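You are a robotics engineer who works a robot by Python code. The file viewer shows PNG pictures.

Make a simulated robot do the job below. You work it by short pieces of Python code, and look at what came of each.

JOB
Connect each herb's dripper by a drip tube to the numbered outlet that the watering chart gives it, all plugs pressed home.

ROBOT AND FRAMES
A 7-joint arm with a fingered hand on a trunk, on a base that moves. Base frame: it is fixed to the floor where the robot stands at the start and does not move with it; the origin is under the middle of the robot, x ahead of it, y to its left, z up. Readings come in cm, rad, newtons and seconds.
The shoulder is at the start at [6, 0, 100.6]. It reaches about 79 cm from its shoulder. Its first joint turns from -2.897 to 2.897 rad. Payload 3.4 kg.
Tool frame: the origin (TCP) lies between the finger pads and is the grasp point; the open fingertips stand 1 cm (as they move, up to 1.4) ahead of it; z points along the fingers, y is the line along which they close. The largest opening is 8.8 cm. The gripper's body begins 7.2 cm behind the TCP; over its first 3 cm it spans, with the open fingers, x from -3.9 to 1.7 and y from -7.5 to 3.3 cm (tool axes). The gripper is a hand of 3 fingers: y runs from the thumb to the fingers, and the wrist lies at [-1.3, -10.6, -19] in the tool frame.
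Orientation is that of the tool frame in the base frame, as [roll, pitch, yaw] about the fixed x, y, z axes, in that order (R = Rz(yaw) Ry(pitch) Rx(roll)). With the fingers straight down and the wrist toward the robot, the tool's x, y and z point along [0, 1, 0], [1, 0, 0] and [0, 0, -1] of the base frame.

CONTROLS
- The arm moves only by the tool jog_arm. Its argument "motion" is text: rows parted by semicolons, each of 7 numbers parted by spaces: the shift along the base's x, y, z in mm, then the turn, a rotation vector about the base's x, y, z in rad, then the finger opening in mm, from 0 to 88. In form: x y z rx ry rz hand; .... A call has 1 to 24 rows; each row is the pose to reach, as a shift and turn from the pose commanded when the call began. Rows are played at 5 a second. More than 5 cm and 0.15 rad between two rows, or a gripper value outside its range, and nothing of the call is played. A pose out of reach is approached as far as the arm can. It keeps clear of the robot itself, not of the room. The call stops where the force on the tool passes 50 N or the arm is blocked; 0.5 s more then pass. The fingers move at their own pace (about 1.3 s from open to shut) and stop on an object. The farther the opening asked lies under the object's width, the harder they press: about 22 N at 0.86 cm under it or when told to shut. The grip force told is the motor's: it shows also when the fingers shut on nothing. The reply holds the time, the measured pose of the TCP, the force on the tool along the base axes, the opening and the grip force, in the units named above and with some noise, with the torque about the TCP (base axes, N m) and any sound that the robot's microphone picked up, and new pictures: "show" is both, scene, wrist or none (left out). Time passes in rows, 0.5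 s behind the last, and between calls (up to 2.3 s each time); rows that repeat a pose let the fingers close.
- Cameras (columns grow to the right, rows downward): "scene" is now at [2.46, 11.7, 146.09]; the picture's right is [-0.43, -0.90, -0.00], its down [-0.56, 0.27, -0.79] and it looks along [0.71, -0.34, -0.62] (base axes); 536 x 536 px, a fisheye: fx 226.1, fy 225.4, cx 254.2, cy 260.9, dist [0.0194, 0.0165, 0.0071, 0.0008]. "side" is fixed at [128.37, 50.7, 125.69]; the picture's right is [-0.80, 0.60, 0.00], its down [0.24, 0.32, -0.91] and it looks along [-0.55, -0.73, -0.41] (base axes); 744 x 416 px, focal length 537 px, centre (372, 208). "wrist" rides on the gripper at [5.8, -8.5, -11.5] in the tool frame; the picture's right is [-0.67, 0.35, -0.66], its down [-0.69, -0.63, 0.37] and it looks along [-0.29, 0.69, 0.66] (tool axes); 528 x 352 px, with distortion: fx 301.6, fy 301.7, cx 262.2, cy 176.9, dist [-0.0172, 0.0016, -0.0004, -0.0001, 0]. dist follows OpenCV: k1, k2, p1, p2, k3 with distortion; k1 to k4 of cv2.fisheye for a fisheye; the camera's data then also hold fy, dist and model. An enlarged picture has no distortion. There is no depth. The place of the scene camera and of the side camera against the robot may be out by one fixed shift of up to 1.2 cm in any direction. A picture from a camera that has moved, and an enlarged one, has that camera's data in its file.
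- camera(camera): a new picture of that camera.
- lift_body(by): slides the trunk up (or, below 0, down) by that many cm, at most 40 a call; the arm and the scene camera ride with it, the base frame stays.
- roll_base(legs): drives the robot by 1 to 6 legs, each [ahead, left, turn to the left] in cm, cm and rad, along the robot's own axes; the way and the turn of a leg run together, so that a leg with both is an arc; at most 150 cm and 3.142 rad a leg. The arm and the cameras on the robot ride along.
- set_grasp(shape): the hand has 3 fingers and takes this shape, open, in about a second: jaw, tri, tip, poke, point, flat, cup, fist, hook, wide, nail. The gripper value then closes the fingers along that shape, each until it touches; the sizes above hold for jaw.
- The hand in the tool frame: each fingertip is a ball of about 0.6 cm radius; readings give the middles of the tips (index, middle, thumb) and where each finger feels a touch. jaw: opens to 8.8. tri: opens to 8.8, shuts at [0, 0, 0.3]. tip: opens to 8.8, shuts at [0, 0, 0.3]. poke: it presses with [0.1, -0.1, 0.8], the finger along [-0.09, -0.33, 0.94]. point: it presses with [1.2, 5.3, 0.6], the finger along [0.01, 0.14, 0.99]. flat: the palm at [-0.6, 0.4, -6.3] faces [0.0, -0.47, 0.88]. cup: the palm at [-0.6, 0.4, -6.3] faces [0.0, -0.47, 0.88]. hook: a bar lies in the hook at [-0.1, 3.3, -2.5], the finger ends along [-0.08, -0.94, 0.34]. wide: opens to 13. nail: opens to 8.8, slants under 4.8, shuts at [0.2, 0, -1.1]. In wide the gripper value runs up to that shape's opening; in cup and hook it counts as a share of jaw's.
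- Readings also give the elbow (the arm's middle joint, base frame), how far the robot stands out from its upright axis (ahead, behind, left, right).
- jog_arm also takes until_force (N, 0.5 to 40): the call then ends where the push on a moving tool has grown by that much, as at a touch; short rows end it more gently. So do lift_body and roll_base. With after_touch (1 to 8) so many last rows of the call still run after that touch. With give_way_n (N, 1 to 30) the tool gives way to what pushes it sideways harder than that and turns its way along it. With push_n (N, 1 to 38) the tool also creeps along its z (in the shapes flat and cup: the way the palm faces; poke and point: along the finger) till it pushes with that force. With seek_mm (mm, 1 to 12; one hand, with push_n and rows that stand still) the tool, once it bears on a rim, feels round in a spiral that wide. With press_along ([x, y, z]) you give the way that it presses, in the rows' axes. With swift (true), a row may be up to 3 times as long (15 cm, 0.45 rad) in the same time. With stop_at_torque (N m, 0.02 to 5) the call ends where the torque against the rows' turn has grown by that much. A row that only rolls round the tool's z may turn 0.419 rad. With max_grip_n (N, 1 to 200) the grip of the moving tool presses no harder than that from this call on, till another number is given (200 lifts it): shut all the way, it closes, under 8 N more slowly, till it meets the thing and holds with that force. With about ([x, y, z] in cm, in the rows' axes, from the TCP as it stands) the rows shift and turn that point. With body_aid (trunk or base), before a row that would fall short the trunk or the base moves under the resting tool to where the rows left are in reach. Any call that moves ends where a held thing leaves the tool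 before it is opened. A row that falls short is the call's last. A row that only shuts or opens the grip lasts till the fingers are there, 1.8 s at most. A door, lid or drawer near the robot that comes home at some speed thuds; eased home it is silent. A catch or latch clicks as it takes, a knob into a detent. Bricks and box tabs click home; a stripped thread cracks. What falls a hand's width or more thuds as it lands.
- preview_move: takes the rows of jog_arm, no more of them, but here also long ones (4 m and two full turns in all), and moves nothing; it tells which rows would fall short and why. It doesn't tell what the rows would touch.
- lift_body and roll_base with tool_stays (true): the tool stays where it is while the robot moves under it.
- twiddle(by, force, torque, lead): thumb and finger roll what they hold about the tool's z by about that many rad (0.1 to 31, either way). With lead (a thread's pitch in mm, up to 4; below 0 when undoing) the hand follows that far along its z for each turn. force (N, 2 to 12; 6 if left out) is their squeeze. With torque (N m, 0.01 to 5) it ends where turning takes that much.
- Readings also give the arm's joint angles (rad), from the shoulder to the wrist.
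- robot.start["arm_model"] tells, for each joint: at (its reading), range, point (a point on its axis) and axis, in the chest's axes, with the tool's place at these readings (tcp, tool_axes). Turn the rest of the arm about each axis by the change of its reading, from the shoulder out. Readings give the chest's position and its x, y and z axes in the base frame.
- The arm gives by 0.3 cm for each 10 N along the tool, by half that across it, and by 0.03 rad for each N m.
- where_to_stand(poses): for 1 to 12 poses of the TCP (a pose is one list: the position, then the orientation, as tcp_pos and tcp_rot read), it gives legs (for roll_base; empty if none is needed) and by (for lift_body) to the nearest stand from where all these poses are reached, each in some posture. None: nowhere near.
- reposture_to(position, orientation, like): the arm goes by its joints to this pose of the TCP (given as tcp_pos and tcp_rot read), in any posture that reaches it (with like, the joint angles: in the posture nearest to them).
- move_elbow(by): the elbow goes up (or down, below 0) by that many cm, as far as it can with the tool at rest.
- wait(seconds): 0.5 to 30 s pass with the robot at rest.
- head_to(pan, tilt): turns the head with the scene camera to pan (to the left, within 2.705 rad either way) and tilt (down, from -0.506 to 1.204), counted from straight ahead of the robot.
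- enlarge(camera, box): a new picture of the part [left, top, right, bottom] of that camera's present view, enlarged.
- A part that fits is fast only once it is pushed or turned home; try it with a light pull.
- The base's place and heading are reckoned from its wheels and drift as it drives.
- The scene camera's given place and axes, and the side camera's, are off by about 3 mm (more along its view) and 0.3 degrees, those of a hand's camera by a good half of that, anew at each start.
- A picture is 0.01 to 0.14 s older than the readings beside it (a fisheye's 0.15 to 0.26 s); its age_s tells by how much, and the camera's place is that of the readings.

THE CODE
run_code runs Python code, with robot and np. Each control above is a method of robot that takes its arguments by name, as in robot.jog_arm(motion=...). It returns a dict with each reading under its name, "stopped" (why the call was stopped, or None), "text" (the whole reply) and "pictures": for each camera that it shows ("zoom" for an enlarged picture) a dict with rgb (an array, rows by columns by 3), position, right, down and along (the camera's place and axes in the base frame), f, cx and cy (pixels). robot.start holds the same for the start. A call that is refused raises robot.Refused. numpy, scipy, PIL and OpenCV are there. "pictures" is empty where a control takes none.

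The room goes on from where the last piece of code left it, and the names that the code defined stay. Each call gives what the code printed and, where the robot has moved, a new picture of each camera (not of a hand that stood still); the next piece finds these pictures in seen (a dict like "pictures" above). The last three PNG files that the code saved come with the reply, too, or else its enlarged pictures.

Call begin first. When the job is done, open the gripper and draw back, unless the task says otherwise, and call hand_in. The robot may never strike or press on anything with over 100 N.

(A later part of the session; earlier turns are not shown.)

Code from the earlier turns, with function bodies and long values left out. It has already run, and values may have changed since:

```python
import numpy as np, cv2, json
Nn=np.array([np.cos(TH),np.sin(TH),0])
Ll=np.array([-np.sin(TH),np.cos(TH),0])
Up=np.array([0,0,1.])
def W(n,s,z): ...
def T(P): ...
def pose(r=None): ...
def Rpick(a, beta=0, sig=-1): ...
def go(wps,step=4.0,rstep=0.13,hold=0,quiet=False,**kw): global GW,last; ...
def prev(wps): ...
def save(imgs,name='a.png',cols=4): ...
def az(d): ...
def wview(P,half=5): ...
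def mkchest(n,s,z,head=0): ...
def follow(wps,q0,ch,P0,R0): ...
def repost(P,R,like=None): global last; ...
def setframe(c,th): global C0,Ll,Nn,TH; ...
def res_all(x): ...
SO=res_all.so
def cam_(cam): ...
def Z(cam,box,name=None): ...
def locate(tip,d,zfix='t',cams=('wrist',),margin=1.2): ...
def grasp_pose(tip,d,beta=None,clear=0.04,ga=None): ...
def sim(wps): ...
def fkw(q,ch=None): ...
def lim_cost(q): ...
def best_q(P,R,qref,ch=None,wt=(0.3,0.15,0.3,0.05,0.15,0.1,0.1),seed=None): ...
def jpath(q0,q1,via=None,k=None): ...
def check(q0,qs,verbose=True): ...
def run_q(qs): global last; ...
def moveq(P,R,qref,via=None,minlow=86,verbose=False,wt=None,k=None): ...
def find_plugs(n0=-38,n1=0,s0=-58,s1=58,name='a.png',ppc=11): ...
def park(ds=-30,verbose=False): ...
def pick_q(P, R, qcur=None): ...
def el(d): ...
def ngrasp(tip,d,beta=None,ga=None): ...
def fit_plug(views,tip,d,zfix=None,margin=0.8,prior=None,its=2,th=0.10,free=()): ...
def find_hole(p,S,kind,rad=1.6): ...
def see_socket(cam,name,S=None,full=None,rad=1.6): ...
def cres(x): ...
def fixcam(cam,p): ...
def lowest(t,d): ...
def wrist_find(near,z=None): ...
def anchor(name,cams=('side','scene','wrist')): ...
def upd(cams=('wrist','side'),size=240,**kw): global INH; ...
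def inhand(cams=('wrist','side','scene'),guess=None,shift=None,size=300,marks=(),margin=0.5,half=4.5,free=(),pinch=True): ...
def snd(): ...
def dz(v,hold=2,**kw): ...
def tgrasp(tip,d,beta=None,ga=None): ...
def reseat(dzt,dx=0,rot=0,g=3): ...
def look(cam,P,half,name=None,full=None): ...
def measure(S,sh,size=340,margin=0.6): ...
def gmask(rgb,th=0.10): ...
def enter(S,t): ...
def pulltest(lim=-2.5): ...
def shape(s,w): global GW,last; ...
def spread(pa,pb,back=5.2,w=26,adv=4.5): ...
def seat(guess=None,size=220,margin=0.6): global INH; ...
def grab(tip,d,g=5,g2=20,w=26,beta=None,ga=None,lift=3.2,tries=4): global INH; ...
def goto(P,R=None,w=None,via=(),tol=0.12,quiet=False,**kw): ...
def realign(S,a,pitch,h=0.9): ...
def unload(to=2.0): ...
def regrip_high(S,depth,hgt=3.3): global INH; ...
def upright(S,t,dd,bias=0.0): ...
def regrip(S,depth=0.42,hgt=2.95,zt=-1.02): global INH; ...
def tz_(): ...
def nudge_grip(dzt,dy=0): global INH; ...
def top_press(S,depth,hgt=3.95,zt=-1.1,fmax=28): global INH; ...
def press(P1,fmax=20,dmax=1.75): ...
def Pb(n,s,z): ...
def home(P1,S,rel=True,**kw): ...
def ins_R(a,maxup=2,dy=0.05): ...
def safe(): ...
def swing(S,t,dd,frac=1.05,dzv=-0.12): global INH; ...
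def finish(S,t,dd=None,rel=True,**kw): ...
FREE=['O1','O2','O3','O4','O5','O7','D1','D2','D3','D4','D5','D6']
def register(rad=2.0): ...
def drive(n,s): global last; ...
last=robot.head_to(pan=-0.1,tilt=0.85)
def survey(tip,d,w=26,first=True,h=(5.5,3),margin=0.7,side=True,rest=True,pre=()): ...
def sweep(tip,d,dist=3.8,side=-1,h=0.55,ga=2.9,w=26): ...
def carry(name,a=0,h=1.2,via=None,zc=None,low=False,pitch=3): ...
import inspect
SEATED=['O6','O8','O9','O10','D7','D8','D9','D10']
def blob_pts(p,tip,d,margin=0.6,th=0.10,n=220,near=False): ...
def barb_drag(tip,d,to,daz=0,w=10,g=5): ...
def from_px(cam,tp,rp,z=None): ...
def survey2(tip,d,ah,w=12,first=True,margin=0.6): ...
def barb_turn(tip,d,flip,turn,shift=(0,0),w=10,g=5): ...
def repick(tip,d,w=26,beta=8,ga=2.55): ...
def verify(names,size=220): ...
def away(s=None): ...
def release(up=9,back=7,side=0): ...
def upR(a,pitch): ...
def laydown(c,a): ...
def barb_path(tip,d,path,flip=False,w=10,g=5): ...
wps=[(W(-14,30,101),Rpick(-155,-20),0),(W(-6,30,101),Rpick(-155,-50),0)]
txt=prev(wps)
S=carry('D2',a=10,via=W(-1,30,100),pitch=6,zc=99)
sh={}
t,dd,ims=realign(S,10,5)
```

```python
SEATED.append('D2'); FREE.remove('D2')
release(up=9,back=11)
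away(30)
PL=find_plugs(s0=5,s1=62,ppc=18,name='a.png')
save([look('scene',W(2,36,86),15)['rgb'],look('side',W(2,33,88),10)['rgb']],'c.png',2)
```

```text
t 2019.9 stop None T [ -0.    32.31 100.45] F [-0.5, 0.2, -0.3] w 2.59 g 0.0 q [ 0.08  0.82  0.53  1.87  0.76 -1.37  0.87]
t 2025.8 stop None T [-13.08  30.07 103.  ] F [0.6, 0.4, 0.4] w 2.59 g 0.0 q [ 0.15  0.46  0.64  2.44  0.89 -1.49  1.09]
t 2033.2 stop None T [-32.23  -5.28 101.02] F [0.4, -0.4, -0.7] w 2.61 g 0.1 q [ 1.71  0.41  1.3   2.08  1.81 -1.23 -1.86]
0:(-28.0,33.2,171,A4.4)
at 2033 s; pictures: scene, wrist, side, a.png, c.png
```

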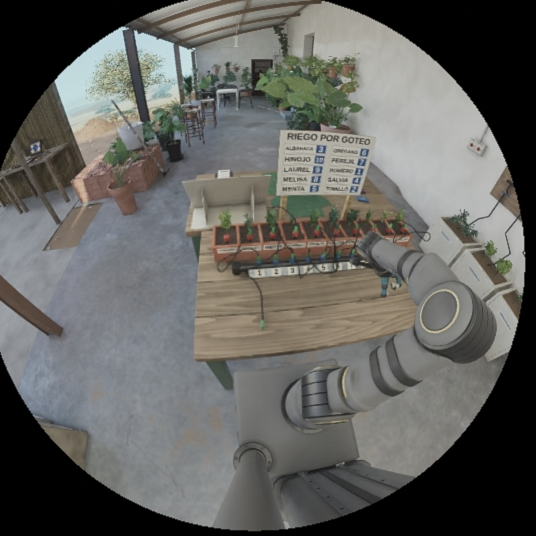

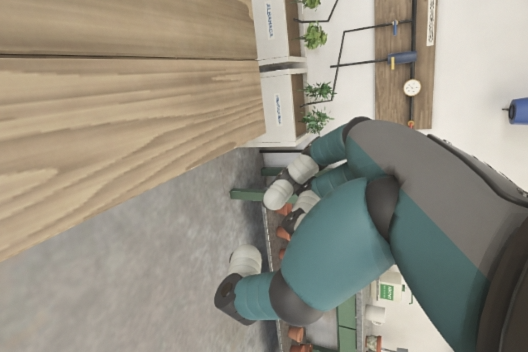

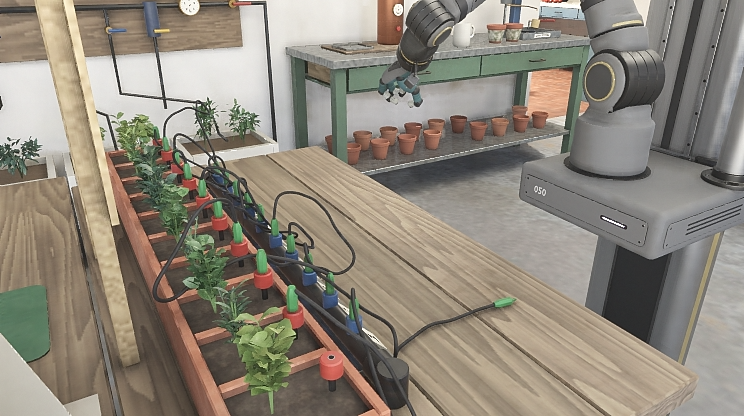

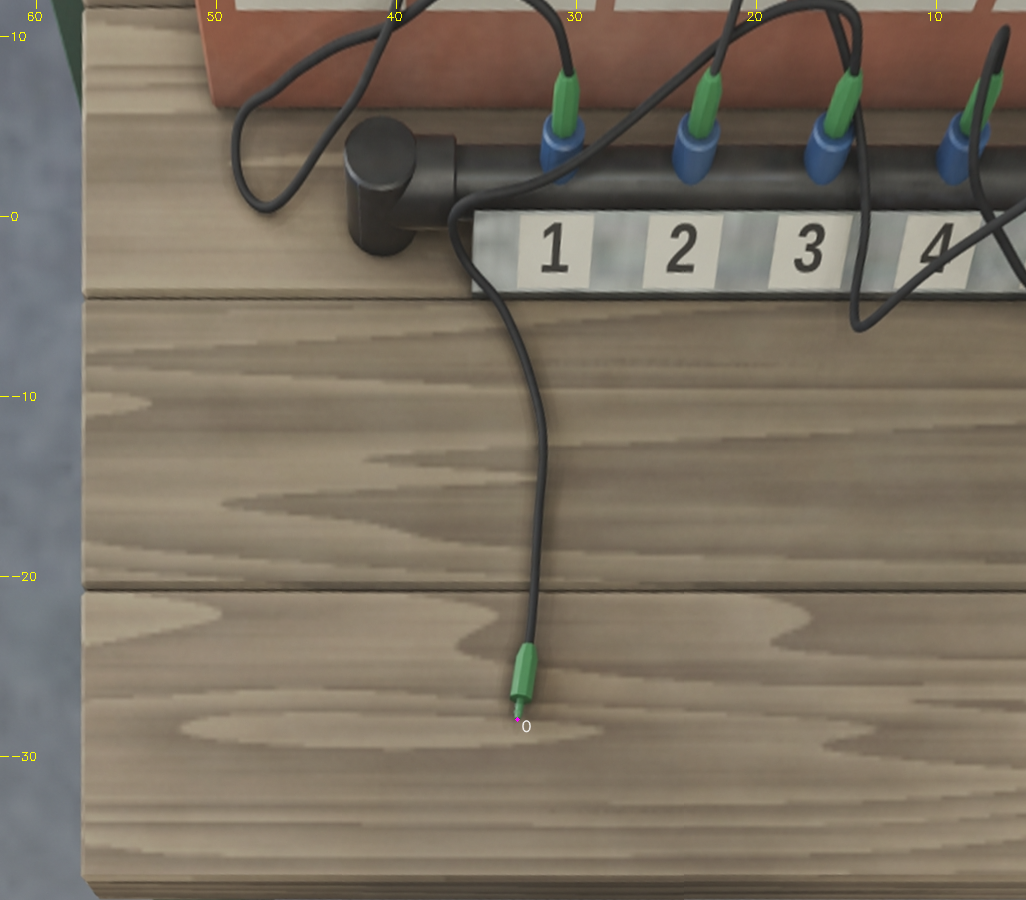

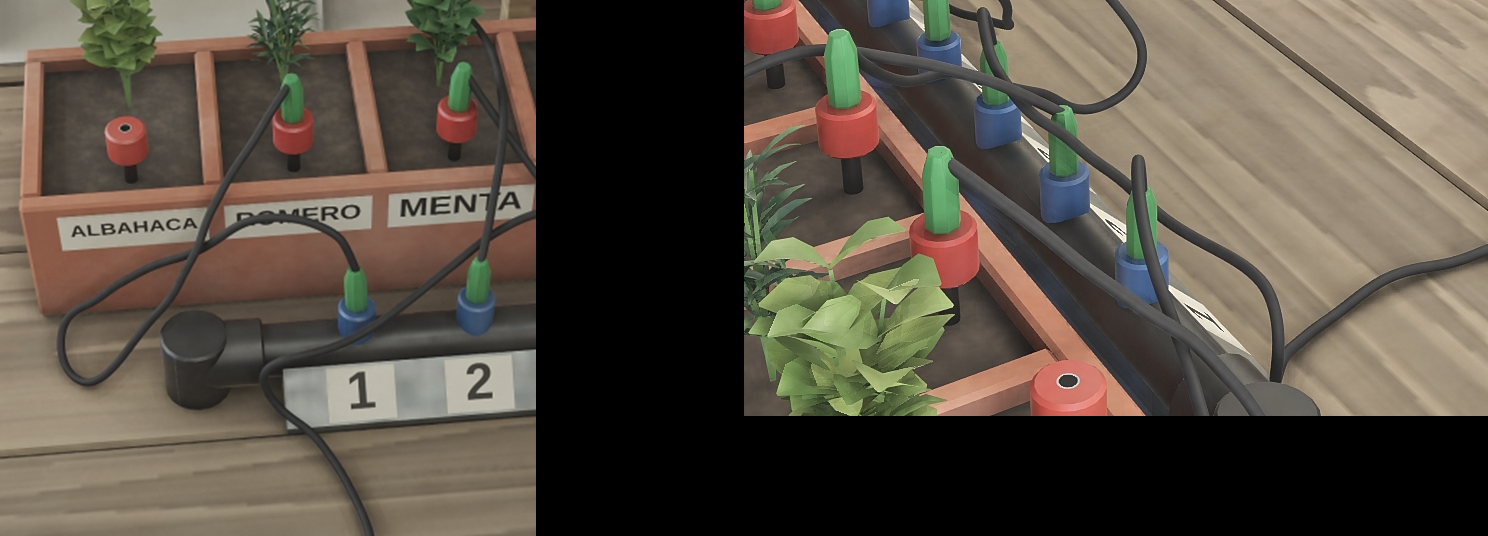

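```python
THG=0.13
tip,d=PL[0]
tip,d,ims=survey(tip,d,first=True,w=24,margin=0.7)
if survey.err<0.032: ims+=grab(tip,d,w=24,beta=9,ga=2.55)
save(ims,'a.png',4)
wps=[(W(-24,36,89),Rpick(160,5),0),(W(-17,41,98),Rpick(150,-15),0),(W(-7,44,101),Rpick(160,-50),0)]
txt=prev(wps); print(txt[:200])
if 'every row' not in txt: raise RuntimeError('reach')
go(wps,step=1.5,rstep=0.08,hold=1); safe()
S=carry('D1',a=17,via=W(-1,44,100),pitch=6,zc=99)
sh={}; THG=0.22
t,dd,ims=measure(S,sh); save(ims,'b.png',4); save([look('scene',S-3*Up-4*Nn-5*Ll,16)['rgb'],cam_('side')['rgb']],'c.png',2)
```

```text
t 2037.8 stop None T [-25.76  32.85  89.69] F [-0.1, 0.2, -0.1] w 2.61 g 0.1 q [ 0.26  0.72  0.9   1.94  2.26 -1.5  -0.37]
fit 0.019 low -0.07 tip [-27.95  33.39  78.68] az 171.4 el 0.0
down True [-0.12 -0.16  0.09] [0.7, 0.3, 0.2] [[0.51, 1.57, -0.34], None, None]
seat z -1.12 tipx -2.02 beta 7.2 fit 0.026 w 0.83 g 2.7 touch z [-0.85, None, -1.22]
seat z -0.84 tipx -2.09 beta 4.8 fit 0.027 w 0.69 g 19.9 touch z [-1.1, None, -1.18]
every row is in reach
fingertips at the last pose, as now bent (base frame): [[88.4, 15.3, 101.8], [85.6, 17.6, 103.4], [89.0, 17.0, 101.8]]
t 2054.6 stop None T [ -7.05  44.26 100.73] F [-0.1, -0.4, -0.9] w 0.69 g 20.3 q [-0.42  0.96  0.55  1.13  1.79 -1.75  0.15] touch: [[0.28, 0.41, -1.21], -, [0.27, -0.75, -1.24]]
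t 2061.7 stop None T [ 9.99 43.75 93.76] F [-0.6, 0.5, -0.5] w 0.5 g 20.2 q [-0.36  1.31  0.22  1.03  0.88 -1.09  0.72] touch: [[0.33, 0.26, -1.16], -, [0.08, -0.9, -1.21]]
inhand 0.030 ['wrist', 'side', 'scene'] tip_tool [-2.06 -0.27 -1.58] d_tool [-1.    0.01 -0.07] T [ 8.22 43.39 91.87] d [-0.15 -0.1  -0.98]
   beta -3.8 at pinch [ 0.25 -0.28 -1.43] w 0.5 g 20.2 [[0.33, 0.63, -1.13], [0.25, -1.18, -1.08]]
   tip-hole [-1.21 -0.51  1.24]
at 2065 s; pictures: scene, wrist, side, a.png, b.png, c.png
```

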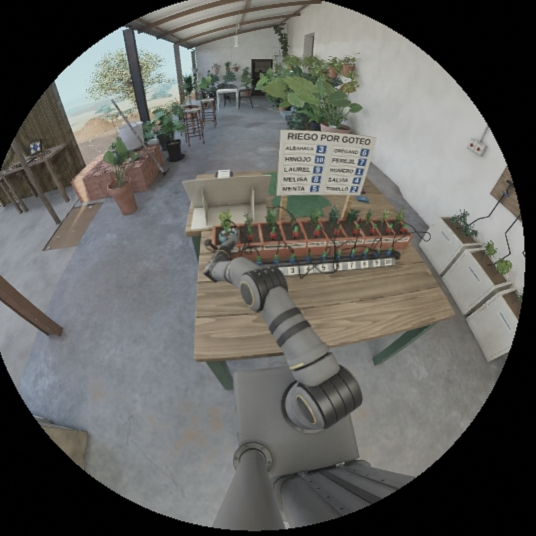

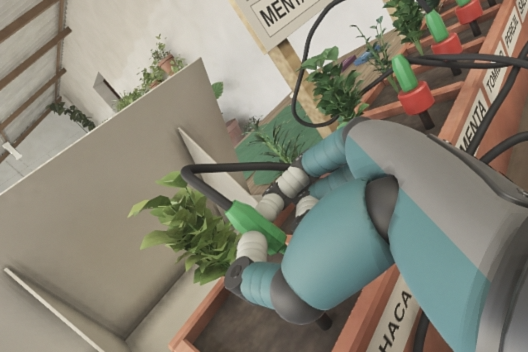

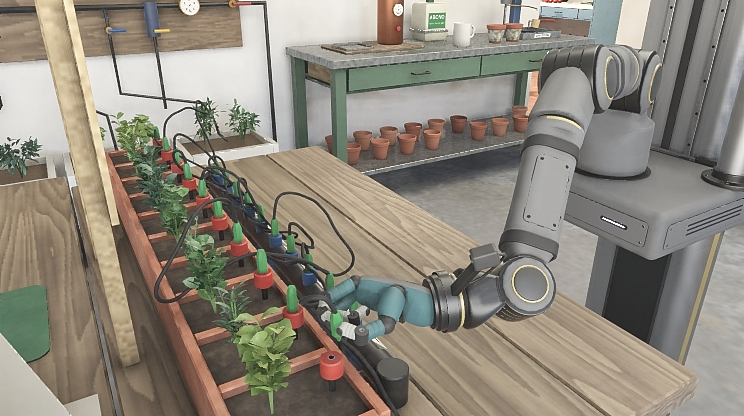

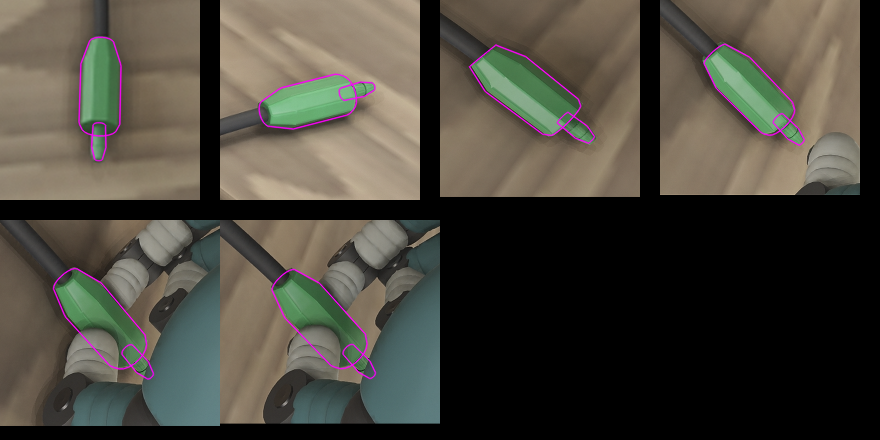

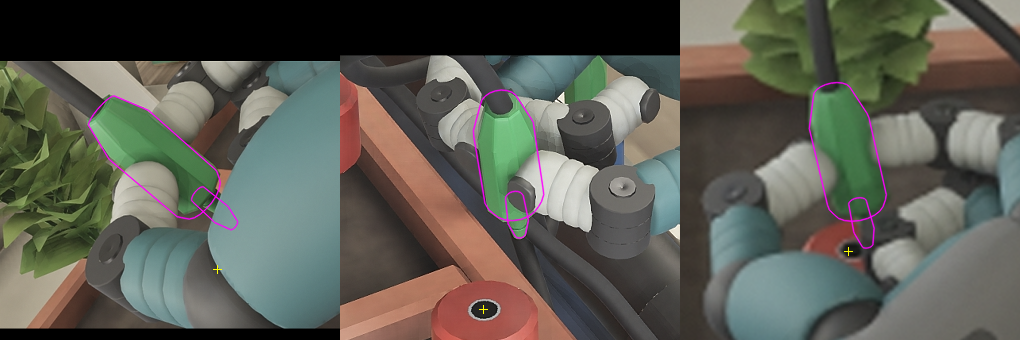

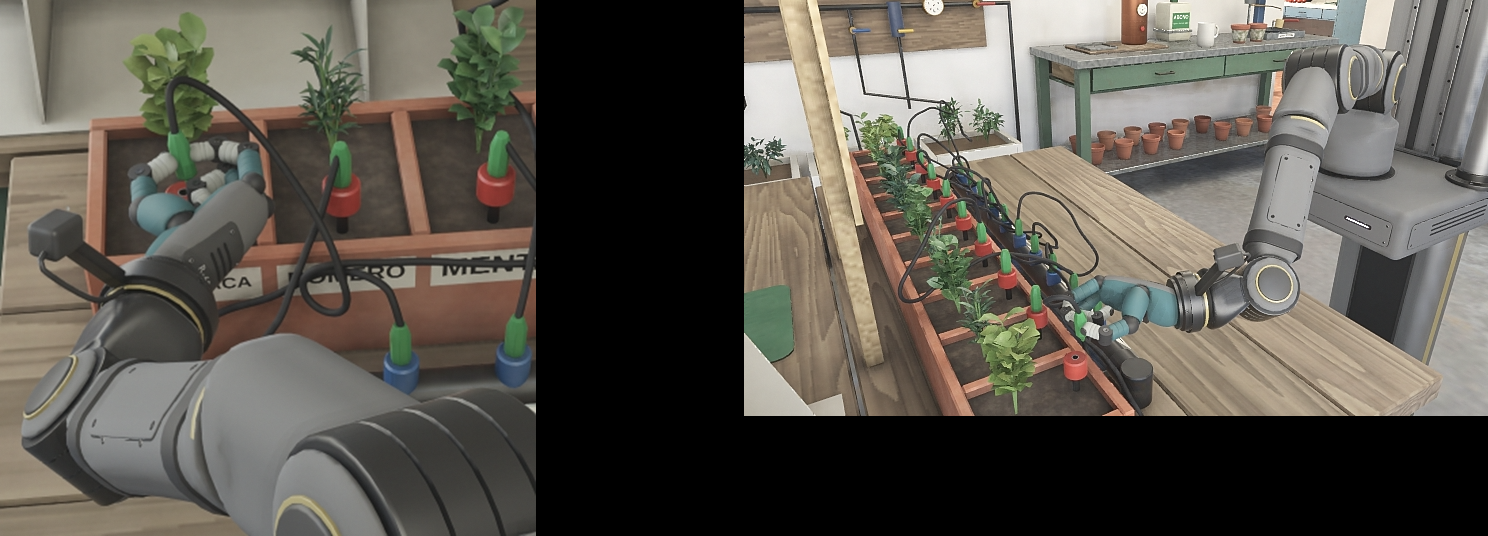

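```python
t,dd,ims=realign(S,17,2); save(ims,'b.png',3)
im=finish(S,t,dd,rel=False)
save([look('scene',S-1*Up-3*Nn-3*Ll,12)['rgb'],look('side',S+2*Up-3*Nn,5)['rgb']],'a.png',2)
```

```text
inhand 0.028 ['wrist', 'side', 'scene'] tip_tool [-2.07  0.1  -1.63] d_tool [-0.99  0.15 -0.08] T [ 9.72 43.48 91.53] d [-0.05 -0.21 -0.98]
   beta -4.6 at pinch [ 0.25 -0.24 -1.44] w 0.46 g 20.0 [[0.44, 0.73, -0.98], [0.18, -1.16, -1.28]]
   tip-hole [ 0.29 -0.41  0.9 ]
entered depth 0.10 xy [-0.05  0.01] [-0.5, -0.3, 1.7] 0.51 [[0.28, 0.37, -1.05], None, [0.28, -0.83, -1.07]] stopped in row 8: the force on the tool 
inhand 0.031 ['wrist', 'side', 'scene'] tip_tool [-2.04 -0.24 -1.86] d_tool [-0.99 -0.03 -0.14] T [ 9.07 44.16 90.56] d [-0.16 -0.07 -0.99]
   beta -8.0 at pinch [ 0.25 -0.18 -1.53] w 0.51 g 20.8 [[0.27, 0.7, -1.15], [0.29, -1.21, -1.17]]
   tip-hole [-0.36  0.27 -0.07]
retry depth 0.50 0.54
swing [-0.4  -0.07 -0.08] [1.3, 0.5, 2.2] None 0.62
inhand 0.030 ['wrist', 'side', 'scene'] tip_tool [-1.89 -0.34 -1.53] d_tool [-1.   -0.04 -0.01] T [ 9.42 43.97 90.33] d [-0.03 -0.02 -1.  ]
   beta -0.4 at pinch [ 0.25 -0.25 -1.52] w 0.62 g 19.8 [[0.32, 0.72, -1.08], [0.32, -1.19, -1.14]]
   tip-hole [-0.01  0.07 -0.3 ]
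press 0.49:3.9 0.74:7.3 0.76:9.5 1.06:10.3 1.14:11.5heard: snap 1.23:14.2 F [0.28, -0.79, 14.25] 0.58 None
pull 91.23:7.8 91.45:2.3 91.52:-0.7 91.61:-4.4
at 2089 s; pictures: scene, wrist, side, b.png, c.png, a.png
```

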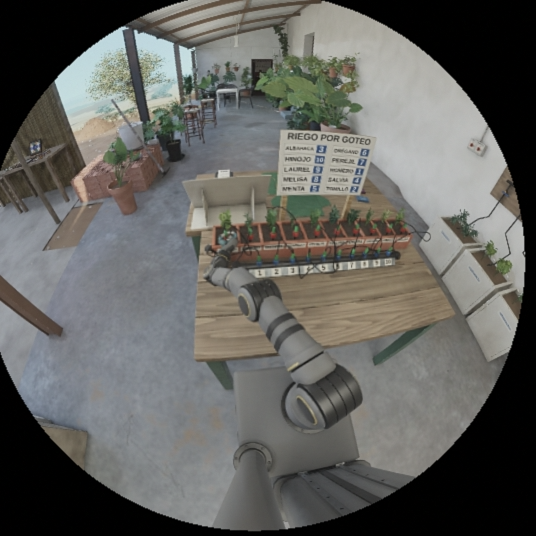

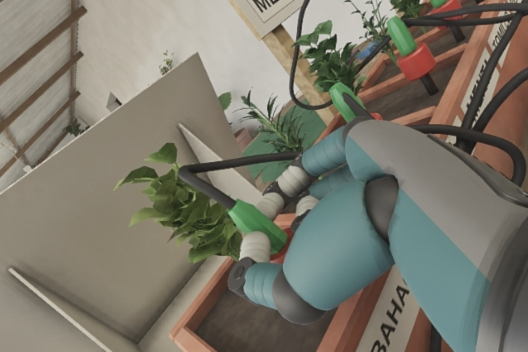

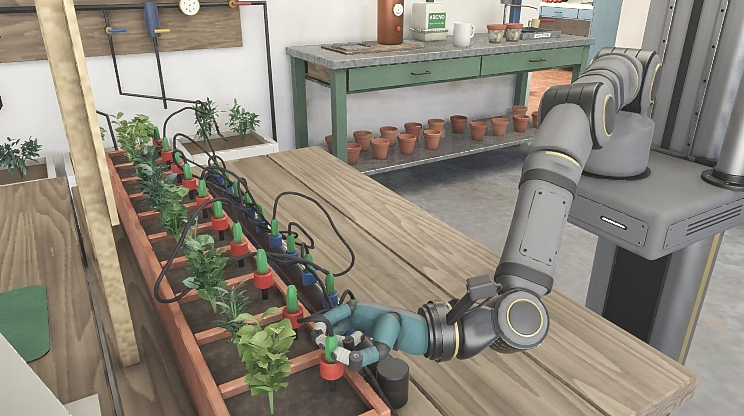

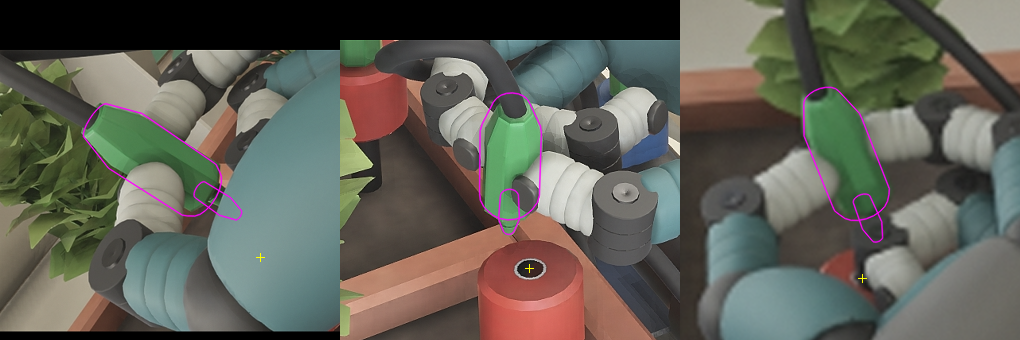

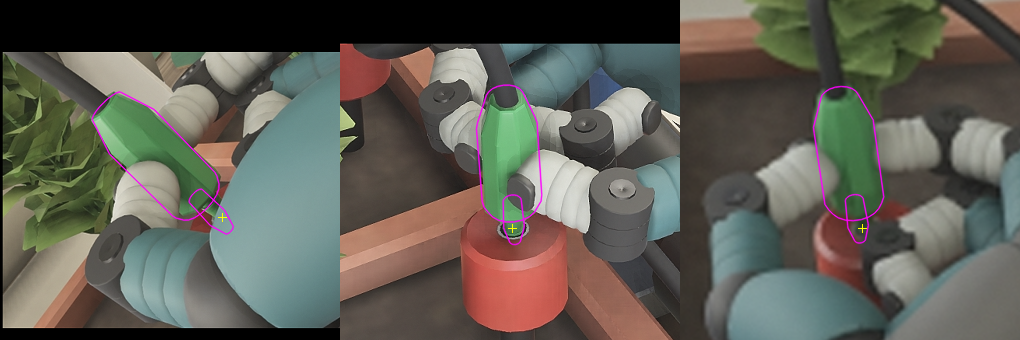

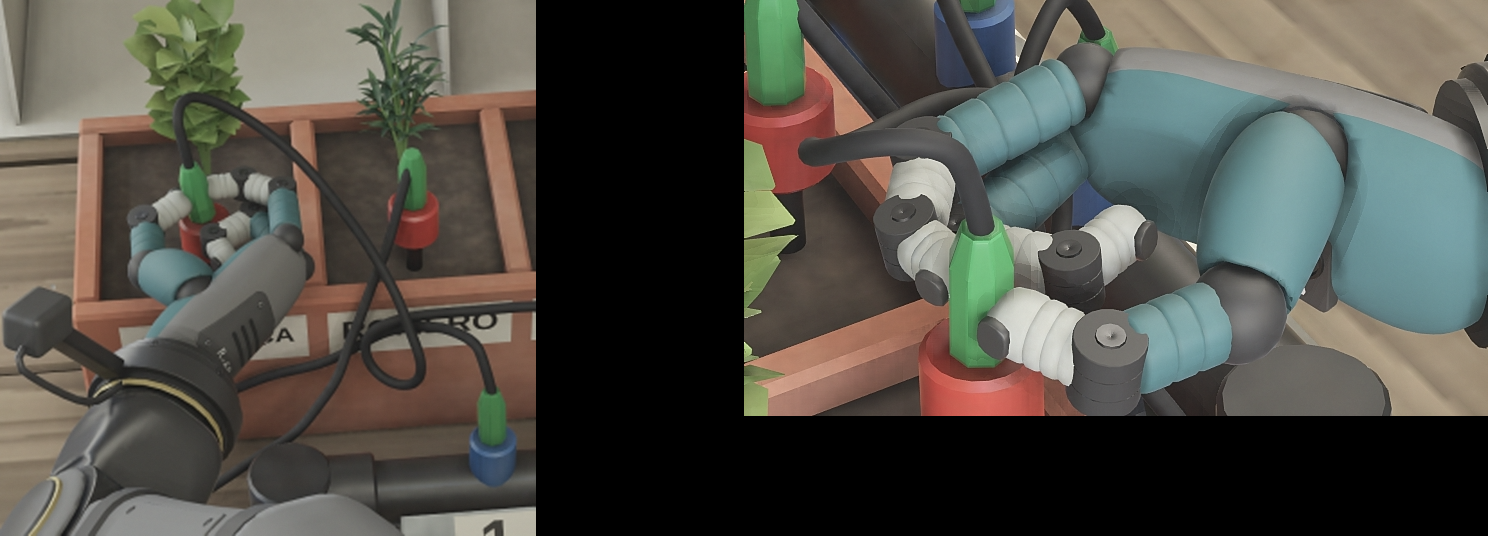

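```python
SEATED.append('D1'); FREE.remove('D1'); THG=0.13
release(up=9,back=11,side=3)
away(38)
ims=verify(['O1','O2','O3','O4','O5','D1','D2','D3','D4','D5'],size=200); save(ims,'a.png',6)
save([look('scene',W(5,24,88),27)['rgb'],look('side',W(5,22,88),20)['rgb']],'b.png',2)
```

```text
t 2097.8 stop None T [ -0.41  43.69 100.56] F [0.0, -0.7, -0.7] w 2.68 g 0.0 q [-0.37  0.88  0.27  1.7   0.89 -1.36  0.94]
t 2105.0 stop None T [-13.13  38.25 102.96] F [-0.9, 0.4, 1.0] w 2.68 g 0.1 q [-0.35  0.52  0.33  2.32  0.96 -1.53  1.16]
t 2112.0 stop None T [-32.05  -5.48 101.09] F [0.1, 0.3, 0.9] w 2.68 g 0.1 q [ 1.68  0.41  1.28  2.07  1.8  -1.24 -1.85]
O1 depth 1.07 fit 0.025 ['scene', 'side']
O2 depth 1.06 fit 0.023 ['scene', 'side']
O3 depth 1.08 fit 0.026 ['scene', 'side']
O4 depth 0.95 fit 0.027 ['scene', 'side']
O5 depth 1.06 fit 0.020 ['scene', 'side']
D1 depth 0.96 fit 0.028 ['scene', 'side']
D2 depth 0.99 fit 0.029 ['scene', 'side']
D3 depth 1.01 fit 0.025 ['scene', 'side']
D4 depth 1.04 fit 0.024 ['scene', 'side']
D5 depth 1.02 fit 0.022 ['scene', 'side']
at 2112 s; pictures: scene, wrist, side, a.png, b.png
```

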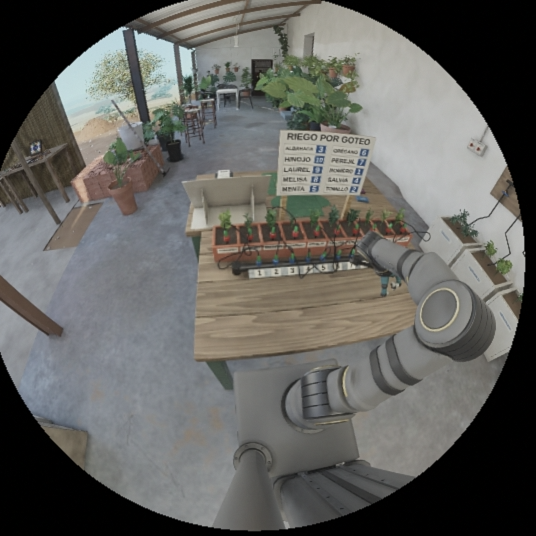

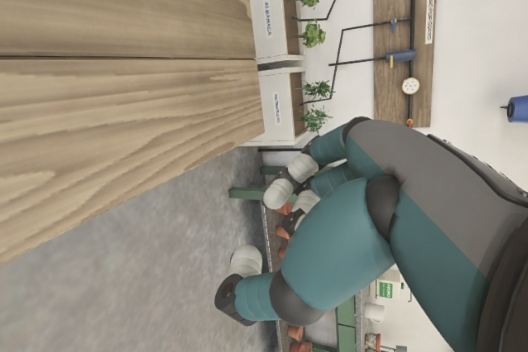

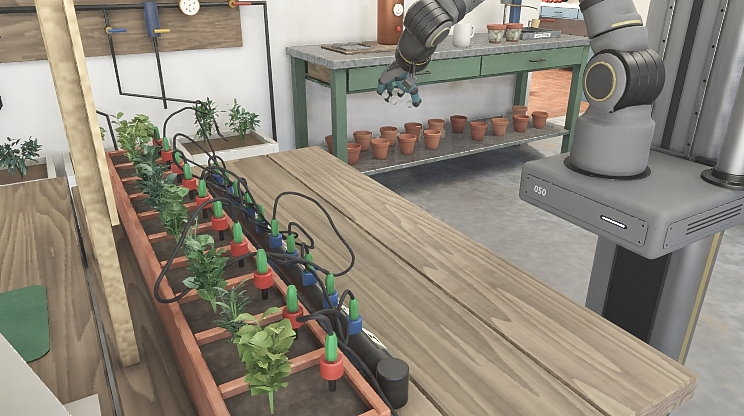

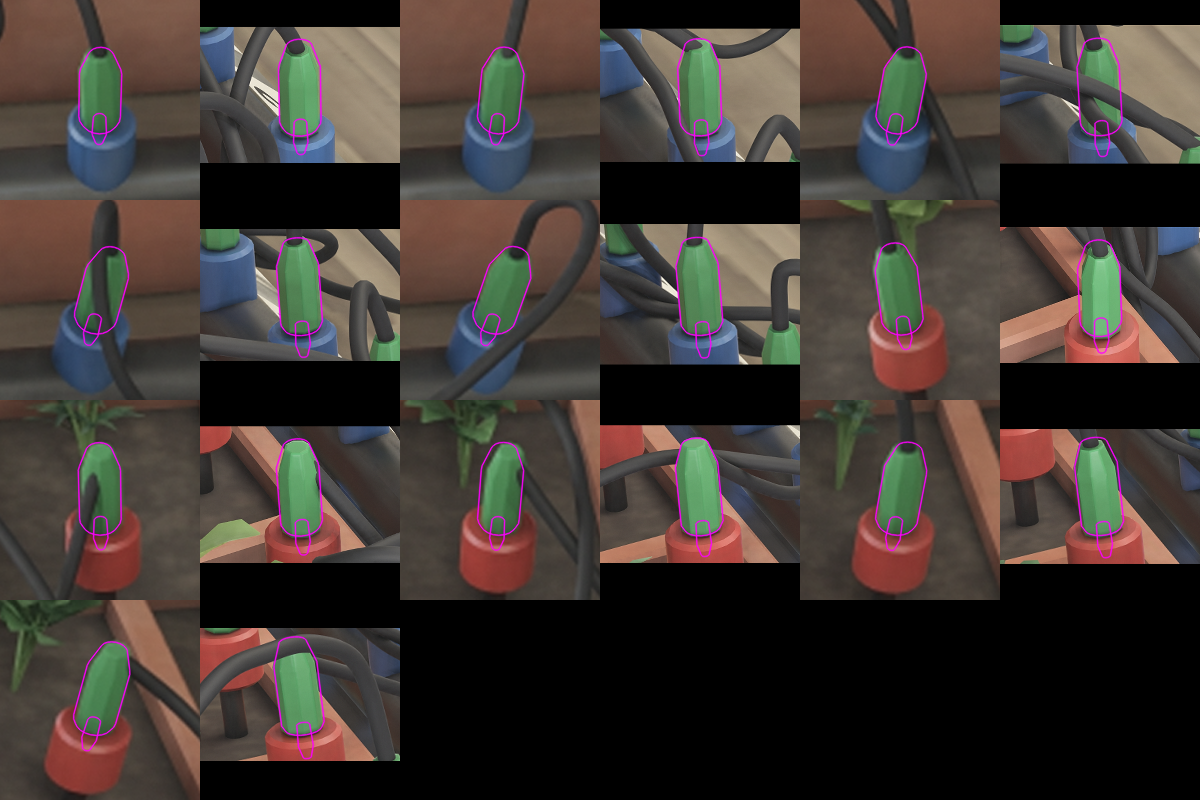

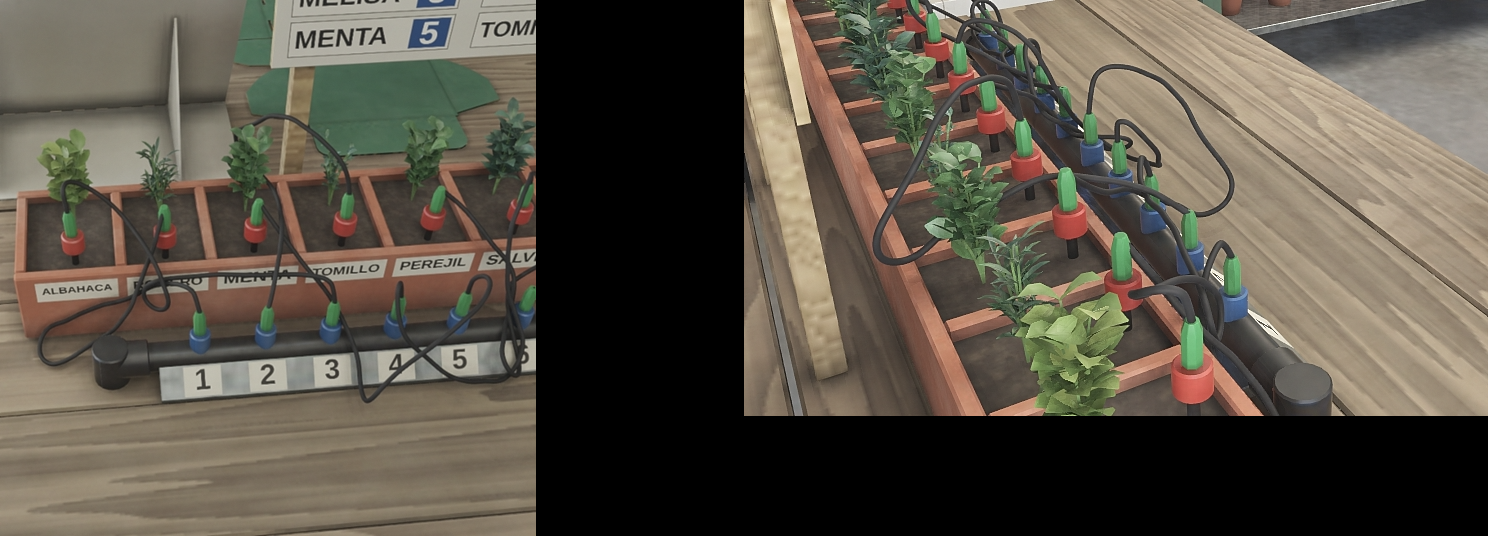

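```python
ims=[look('side',W(*SO[k])+1.0*Up,1.9)['rgb'][:,170:574] for k in ('O4','O5','O2','O1','D1','D3')]
save(ims,'a.png',3)
```

```text
at 2112 s; pictures: a.png
```

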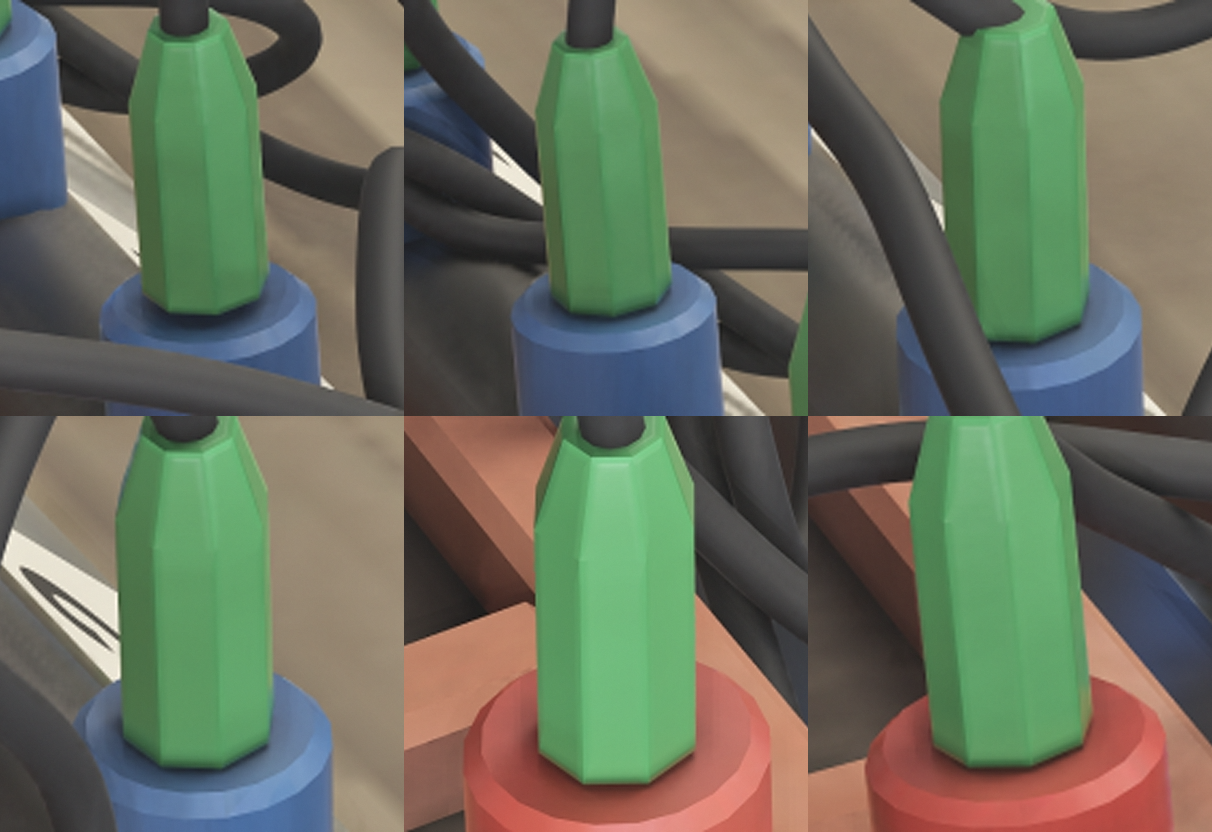

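```python
S=W(*SO['O4']); R=Rpick(180,-15); pc=np.array([0.25,-0.2,-1.1]); P=S+2.15*Up-R@pc
q,c=pick_q(P,R); print(q)
moveq(P+15*Up,R,q,minlow=92)
txt=prev([(P+6*Up,R,21),(P-1*Up,R,21)]); print(txt[:120])
go([(P+5*Up,R,21)],step=1.5,until_force=3,hold=1); safe()
save([cam_('wrist')['rgb'],look('side',S+4*Up,7)['rgb']],'a.png',2)
```

```text
[ 0.6   1.29  0.97  1.2   1.38 -1.29 -0.83]
t 2115.4 stop None T [  0.25  10.29 100.34] F [0.1, -0.2, 0.8] w 2.68 g 0.0 q [ 0.61  1.    1.02  1.14  1.63 -1.41 -1.07]
every row is in reach
fingertips at the last pose, as now bent (base frame): [[92.3, -20.7, 85.5], [90.8, -18.4, 88.0], 
t 2119.9 stop None T [-0.13 10.19 90.39] F [1.0, 0.2, -0.1] w 2.12 g 0.1 q [ 0.6   1.13  0.91  1.24  1.53 -1.27 -0.89]
at 2120 s; pictures: scene, wrist, side, a.png
```

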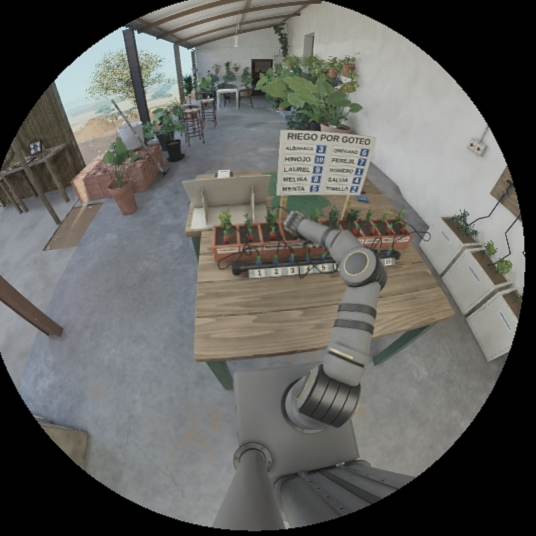

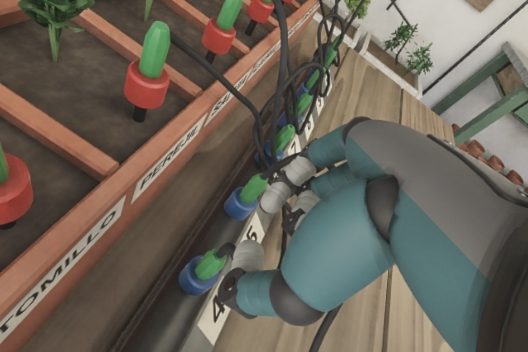

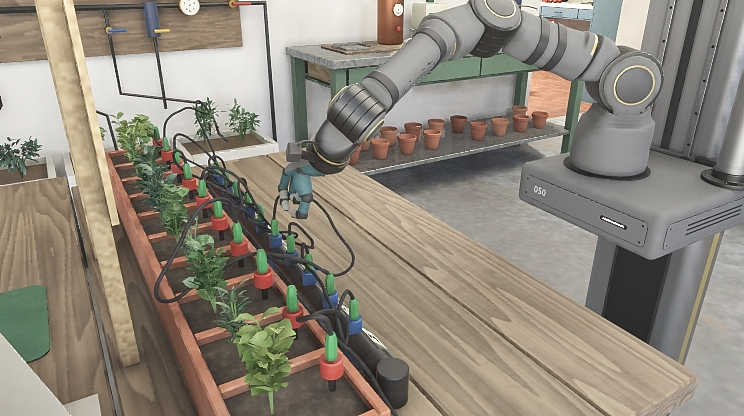

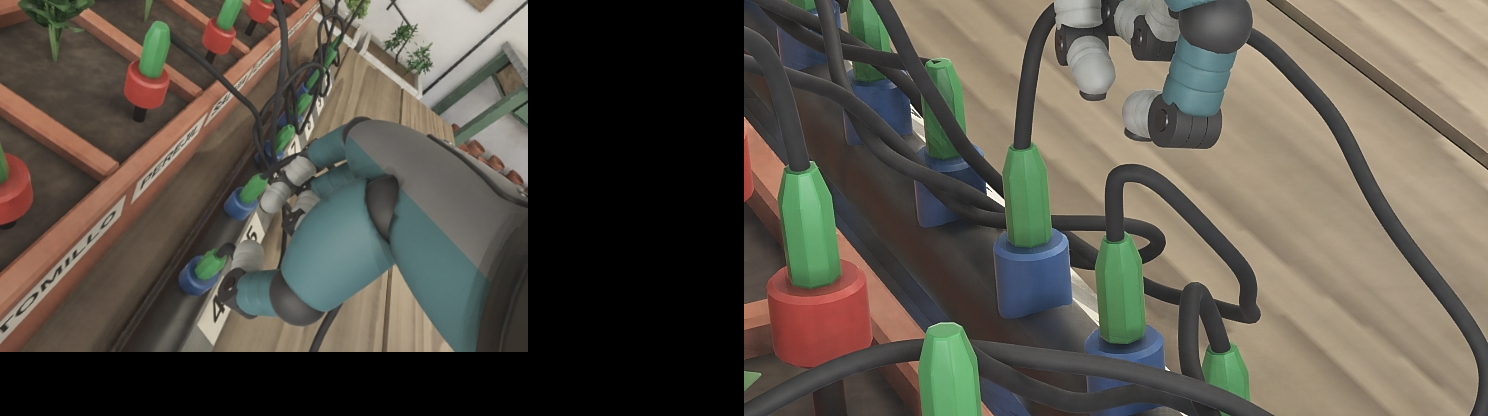

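```python
goto(P,R,21,step=0.6,until_force=3,quiet=True); print(T(pose()[0])-T(P),last['stopped'],last.get('touch'))
if not last['stopped']:
    go([(None,None,0)],hold=5,max_grip_n=3)
save([cam_('wrist')['rgb'],look('side',S+2*Up,4)['rgb']],'a.png',2)
```

```text
t 2121.7 stop stopped in row 6: the force on the tool changed by as much as was asked; the commanded pose now lies on the row's line, as far along as the tool got T [ 0.08 10.23 88.46] F [0.1, 0.8, 2.2] w 2.12 g 0.1 q [ 0.58  1.16  0.89  1.23  1.51 -1.25 -0.86]
[ 0.04 -0.03  3.09] stopped in row 6: the force on the tool changed by as much as was asked; the commanded pose now lies on the row's line, as far along as the tool got None
at 2122 s; pictures: scene, wrist, side, a.png
```

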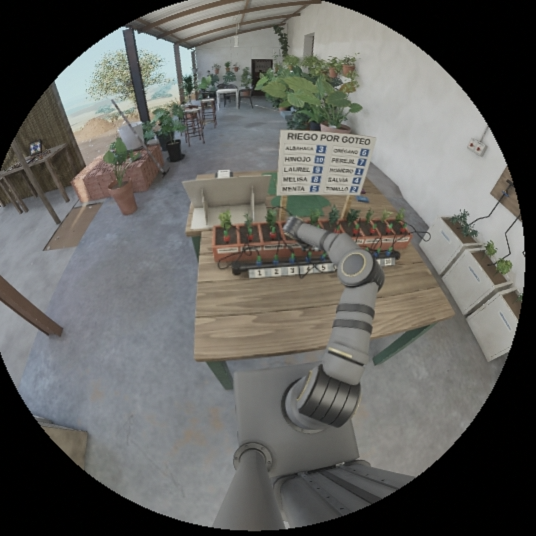

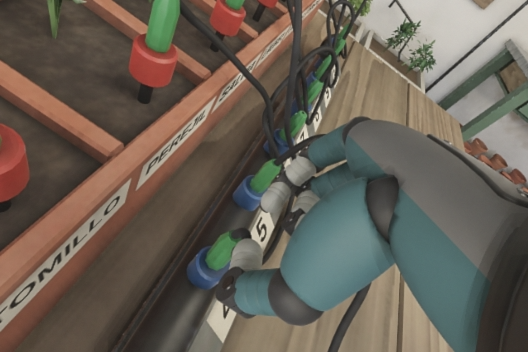

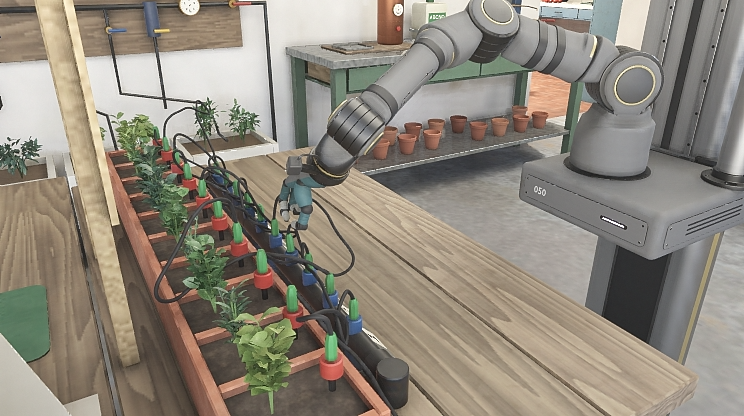

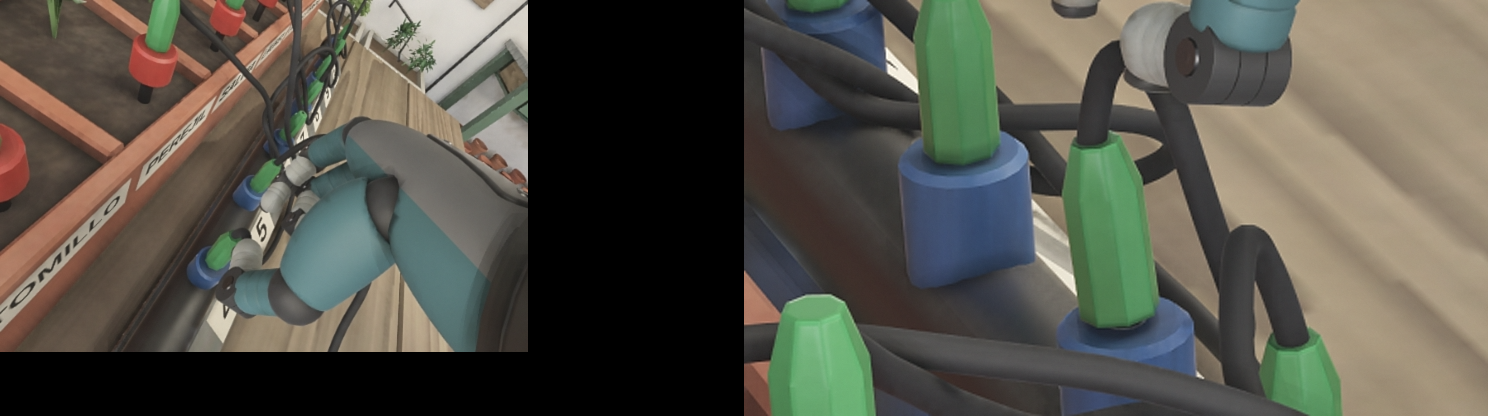

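```python
go([(pose()[0]+2*Up,R,21)],step=0.8,quiet=True); go([(None,None,38)],hold=3,quiet=True)
goto(P+0.4*Ll,R,38,step=0.5,until_force=2.5,quiet=True); print(T(pose()[0])-T(P),last['stopped'],last.get('touch'),last['fingertips'])
save([cam_('wrist')['rgb'],look('side',S+2.5*Up,5)['rgb']],'a.png',2)
```

```text
[ 0.2   0.38 -0.08] None None [[0.11, 2.57, -1.0], [-0.71, -0.35, -4.0], [0.13, -2.54, -1.08]]
at 2128 s; pictures: scene, wrist, side, a.png
```

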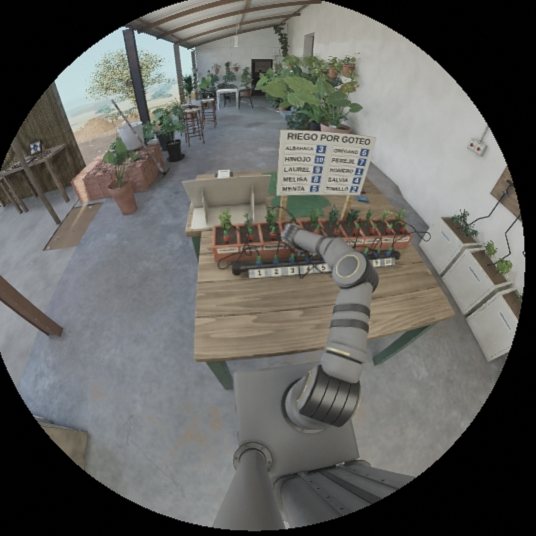

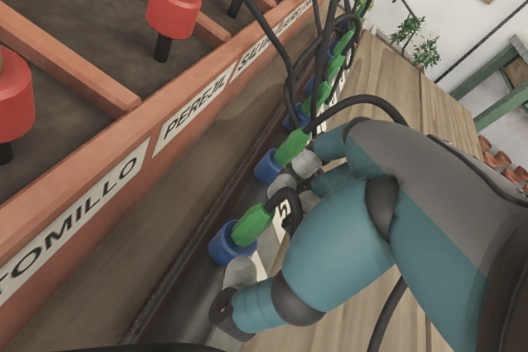

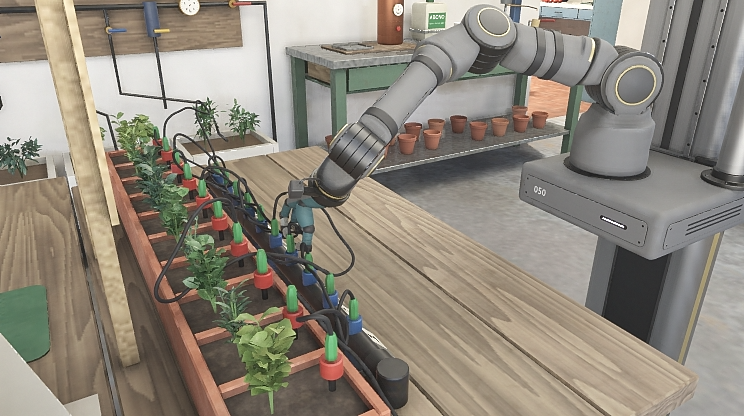

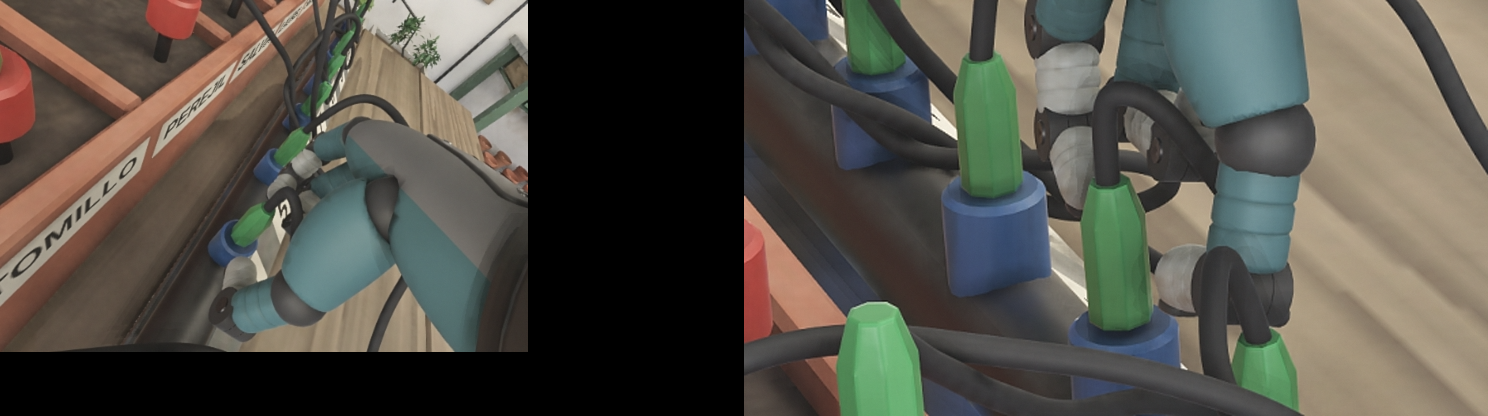

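```python
goto(P,R,30,step=0.3,tol=0.07,quiet=True)
go([(None,None,0)],hold=5,max_grip_n=3)
save([look('wrist',S+2*Up,4)['rgb'],look('side',S+2*Up,3.5)['rgb']],'a.png',2)
```

```text
t 2133.9 stop None T [-0.01 10.2  85.44] F [-0.2, -0.5, -0.6] w 0.67 g 3.1 q [ 0.56  1.22  0.84  1.21  1.49 -1.21 -0.82] touch: [[0.39, 0.27, -1.05], -, [0.25, -0.94, -1.08]]
at 2134 s; pictures: scene, wrist, side, a.png
```

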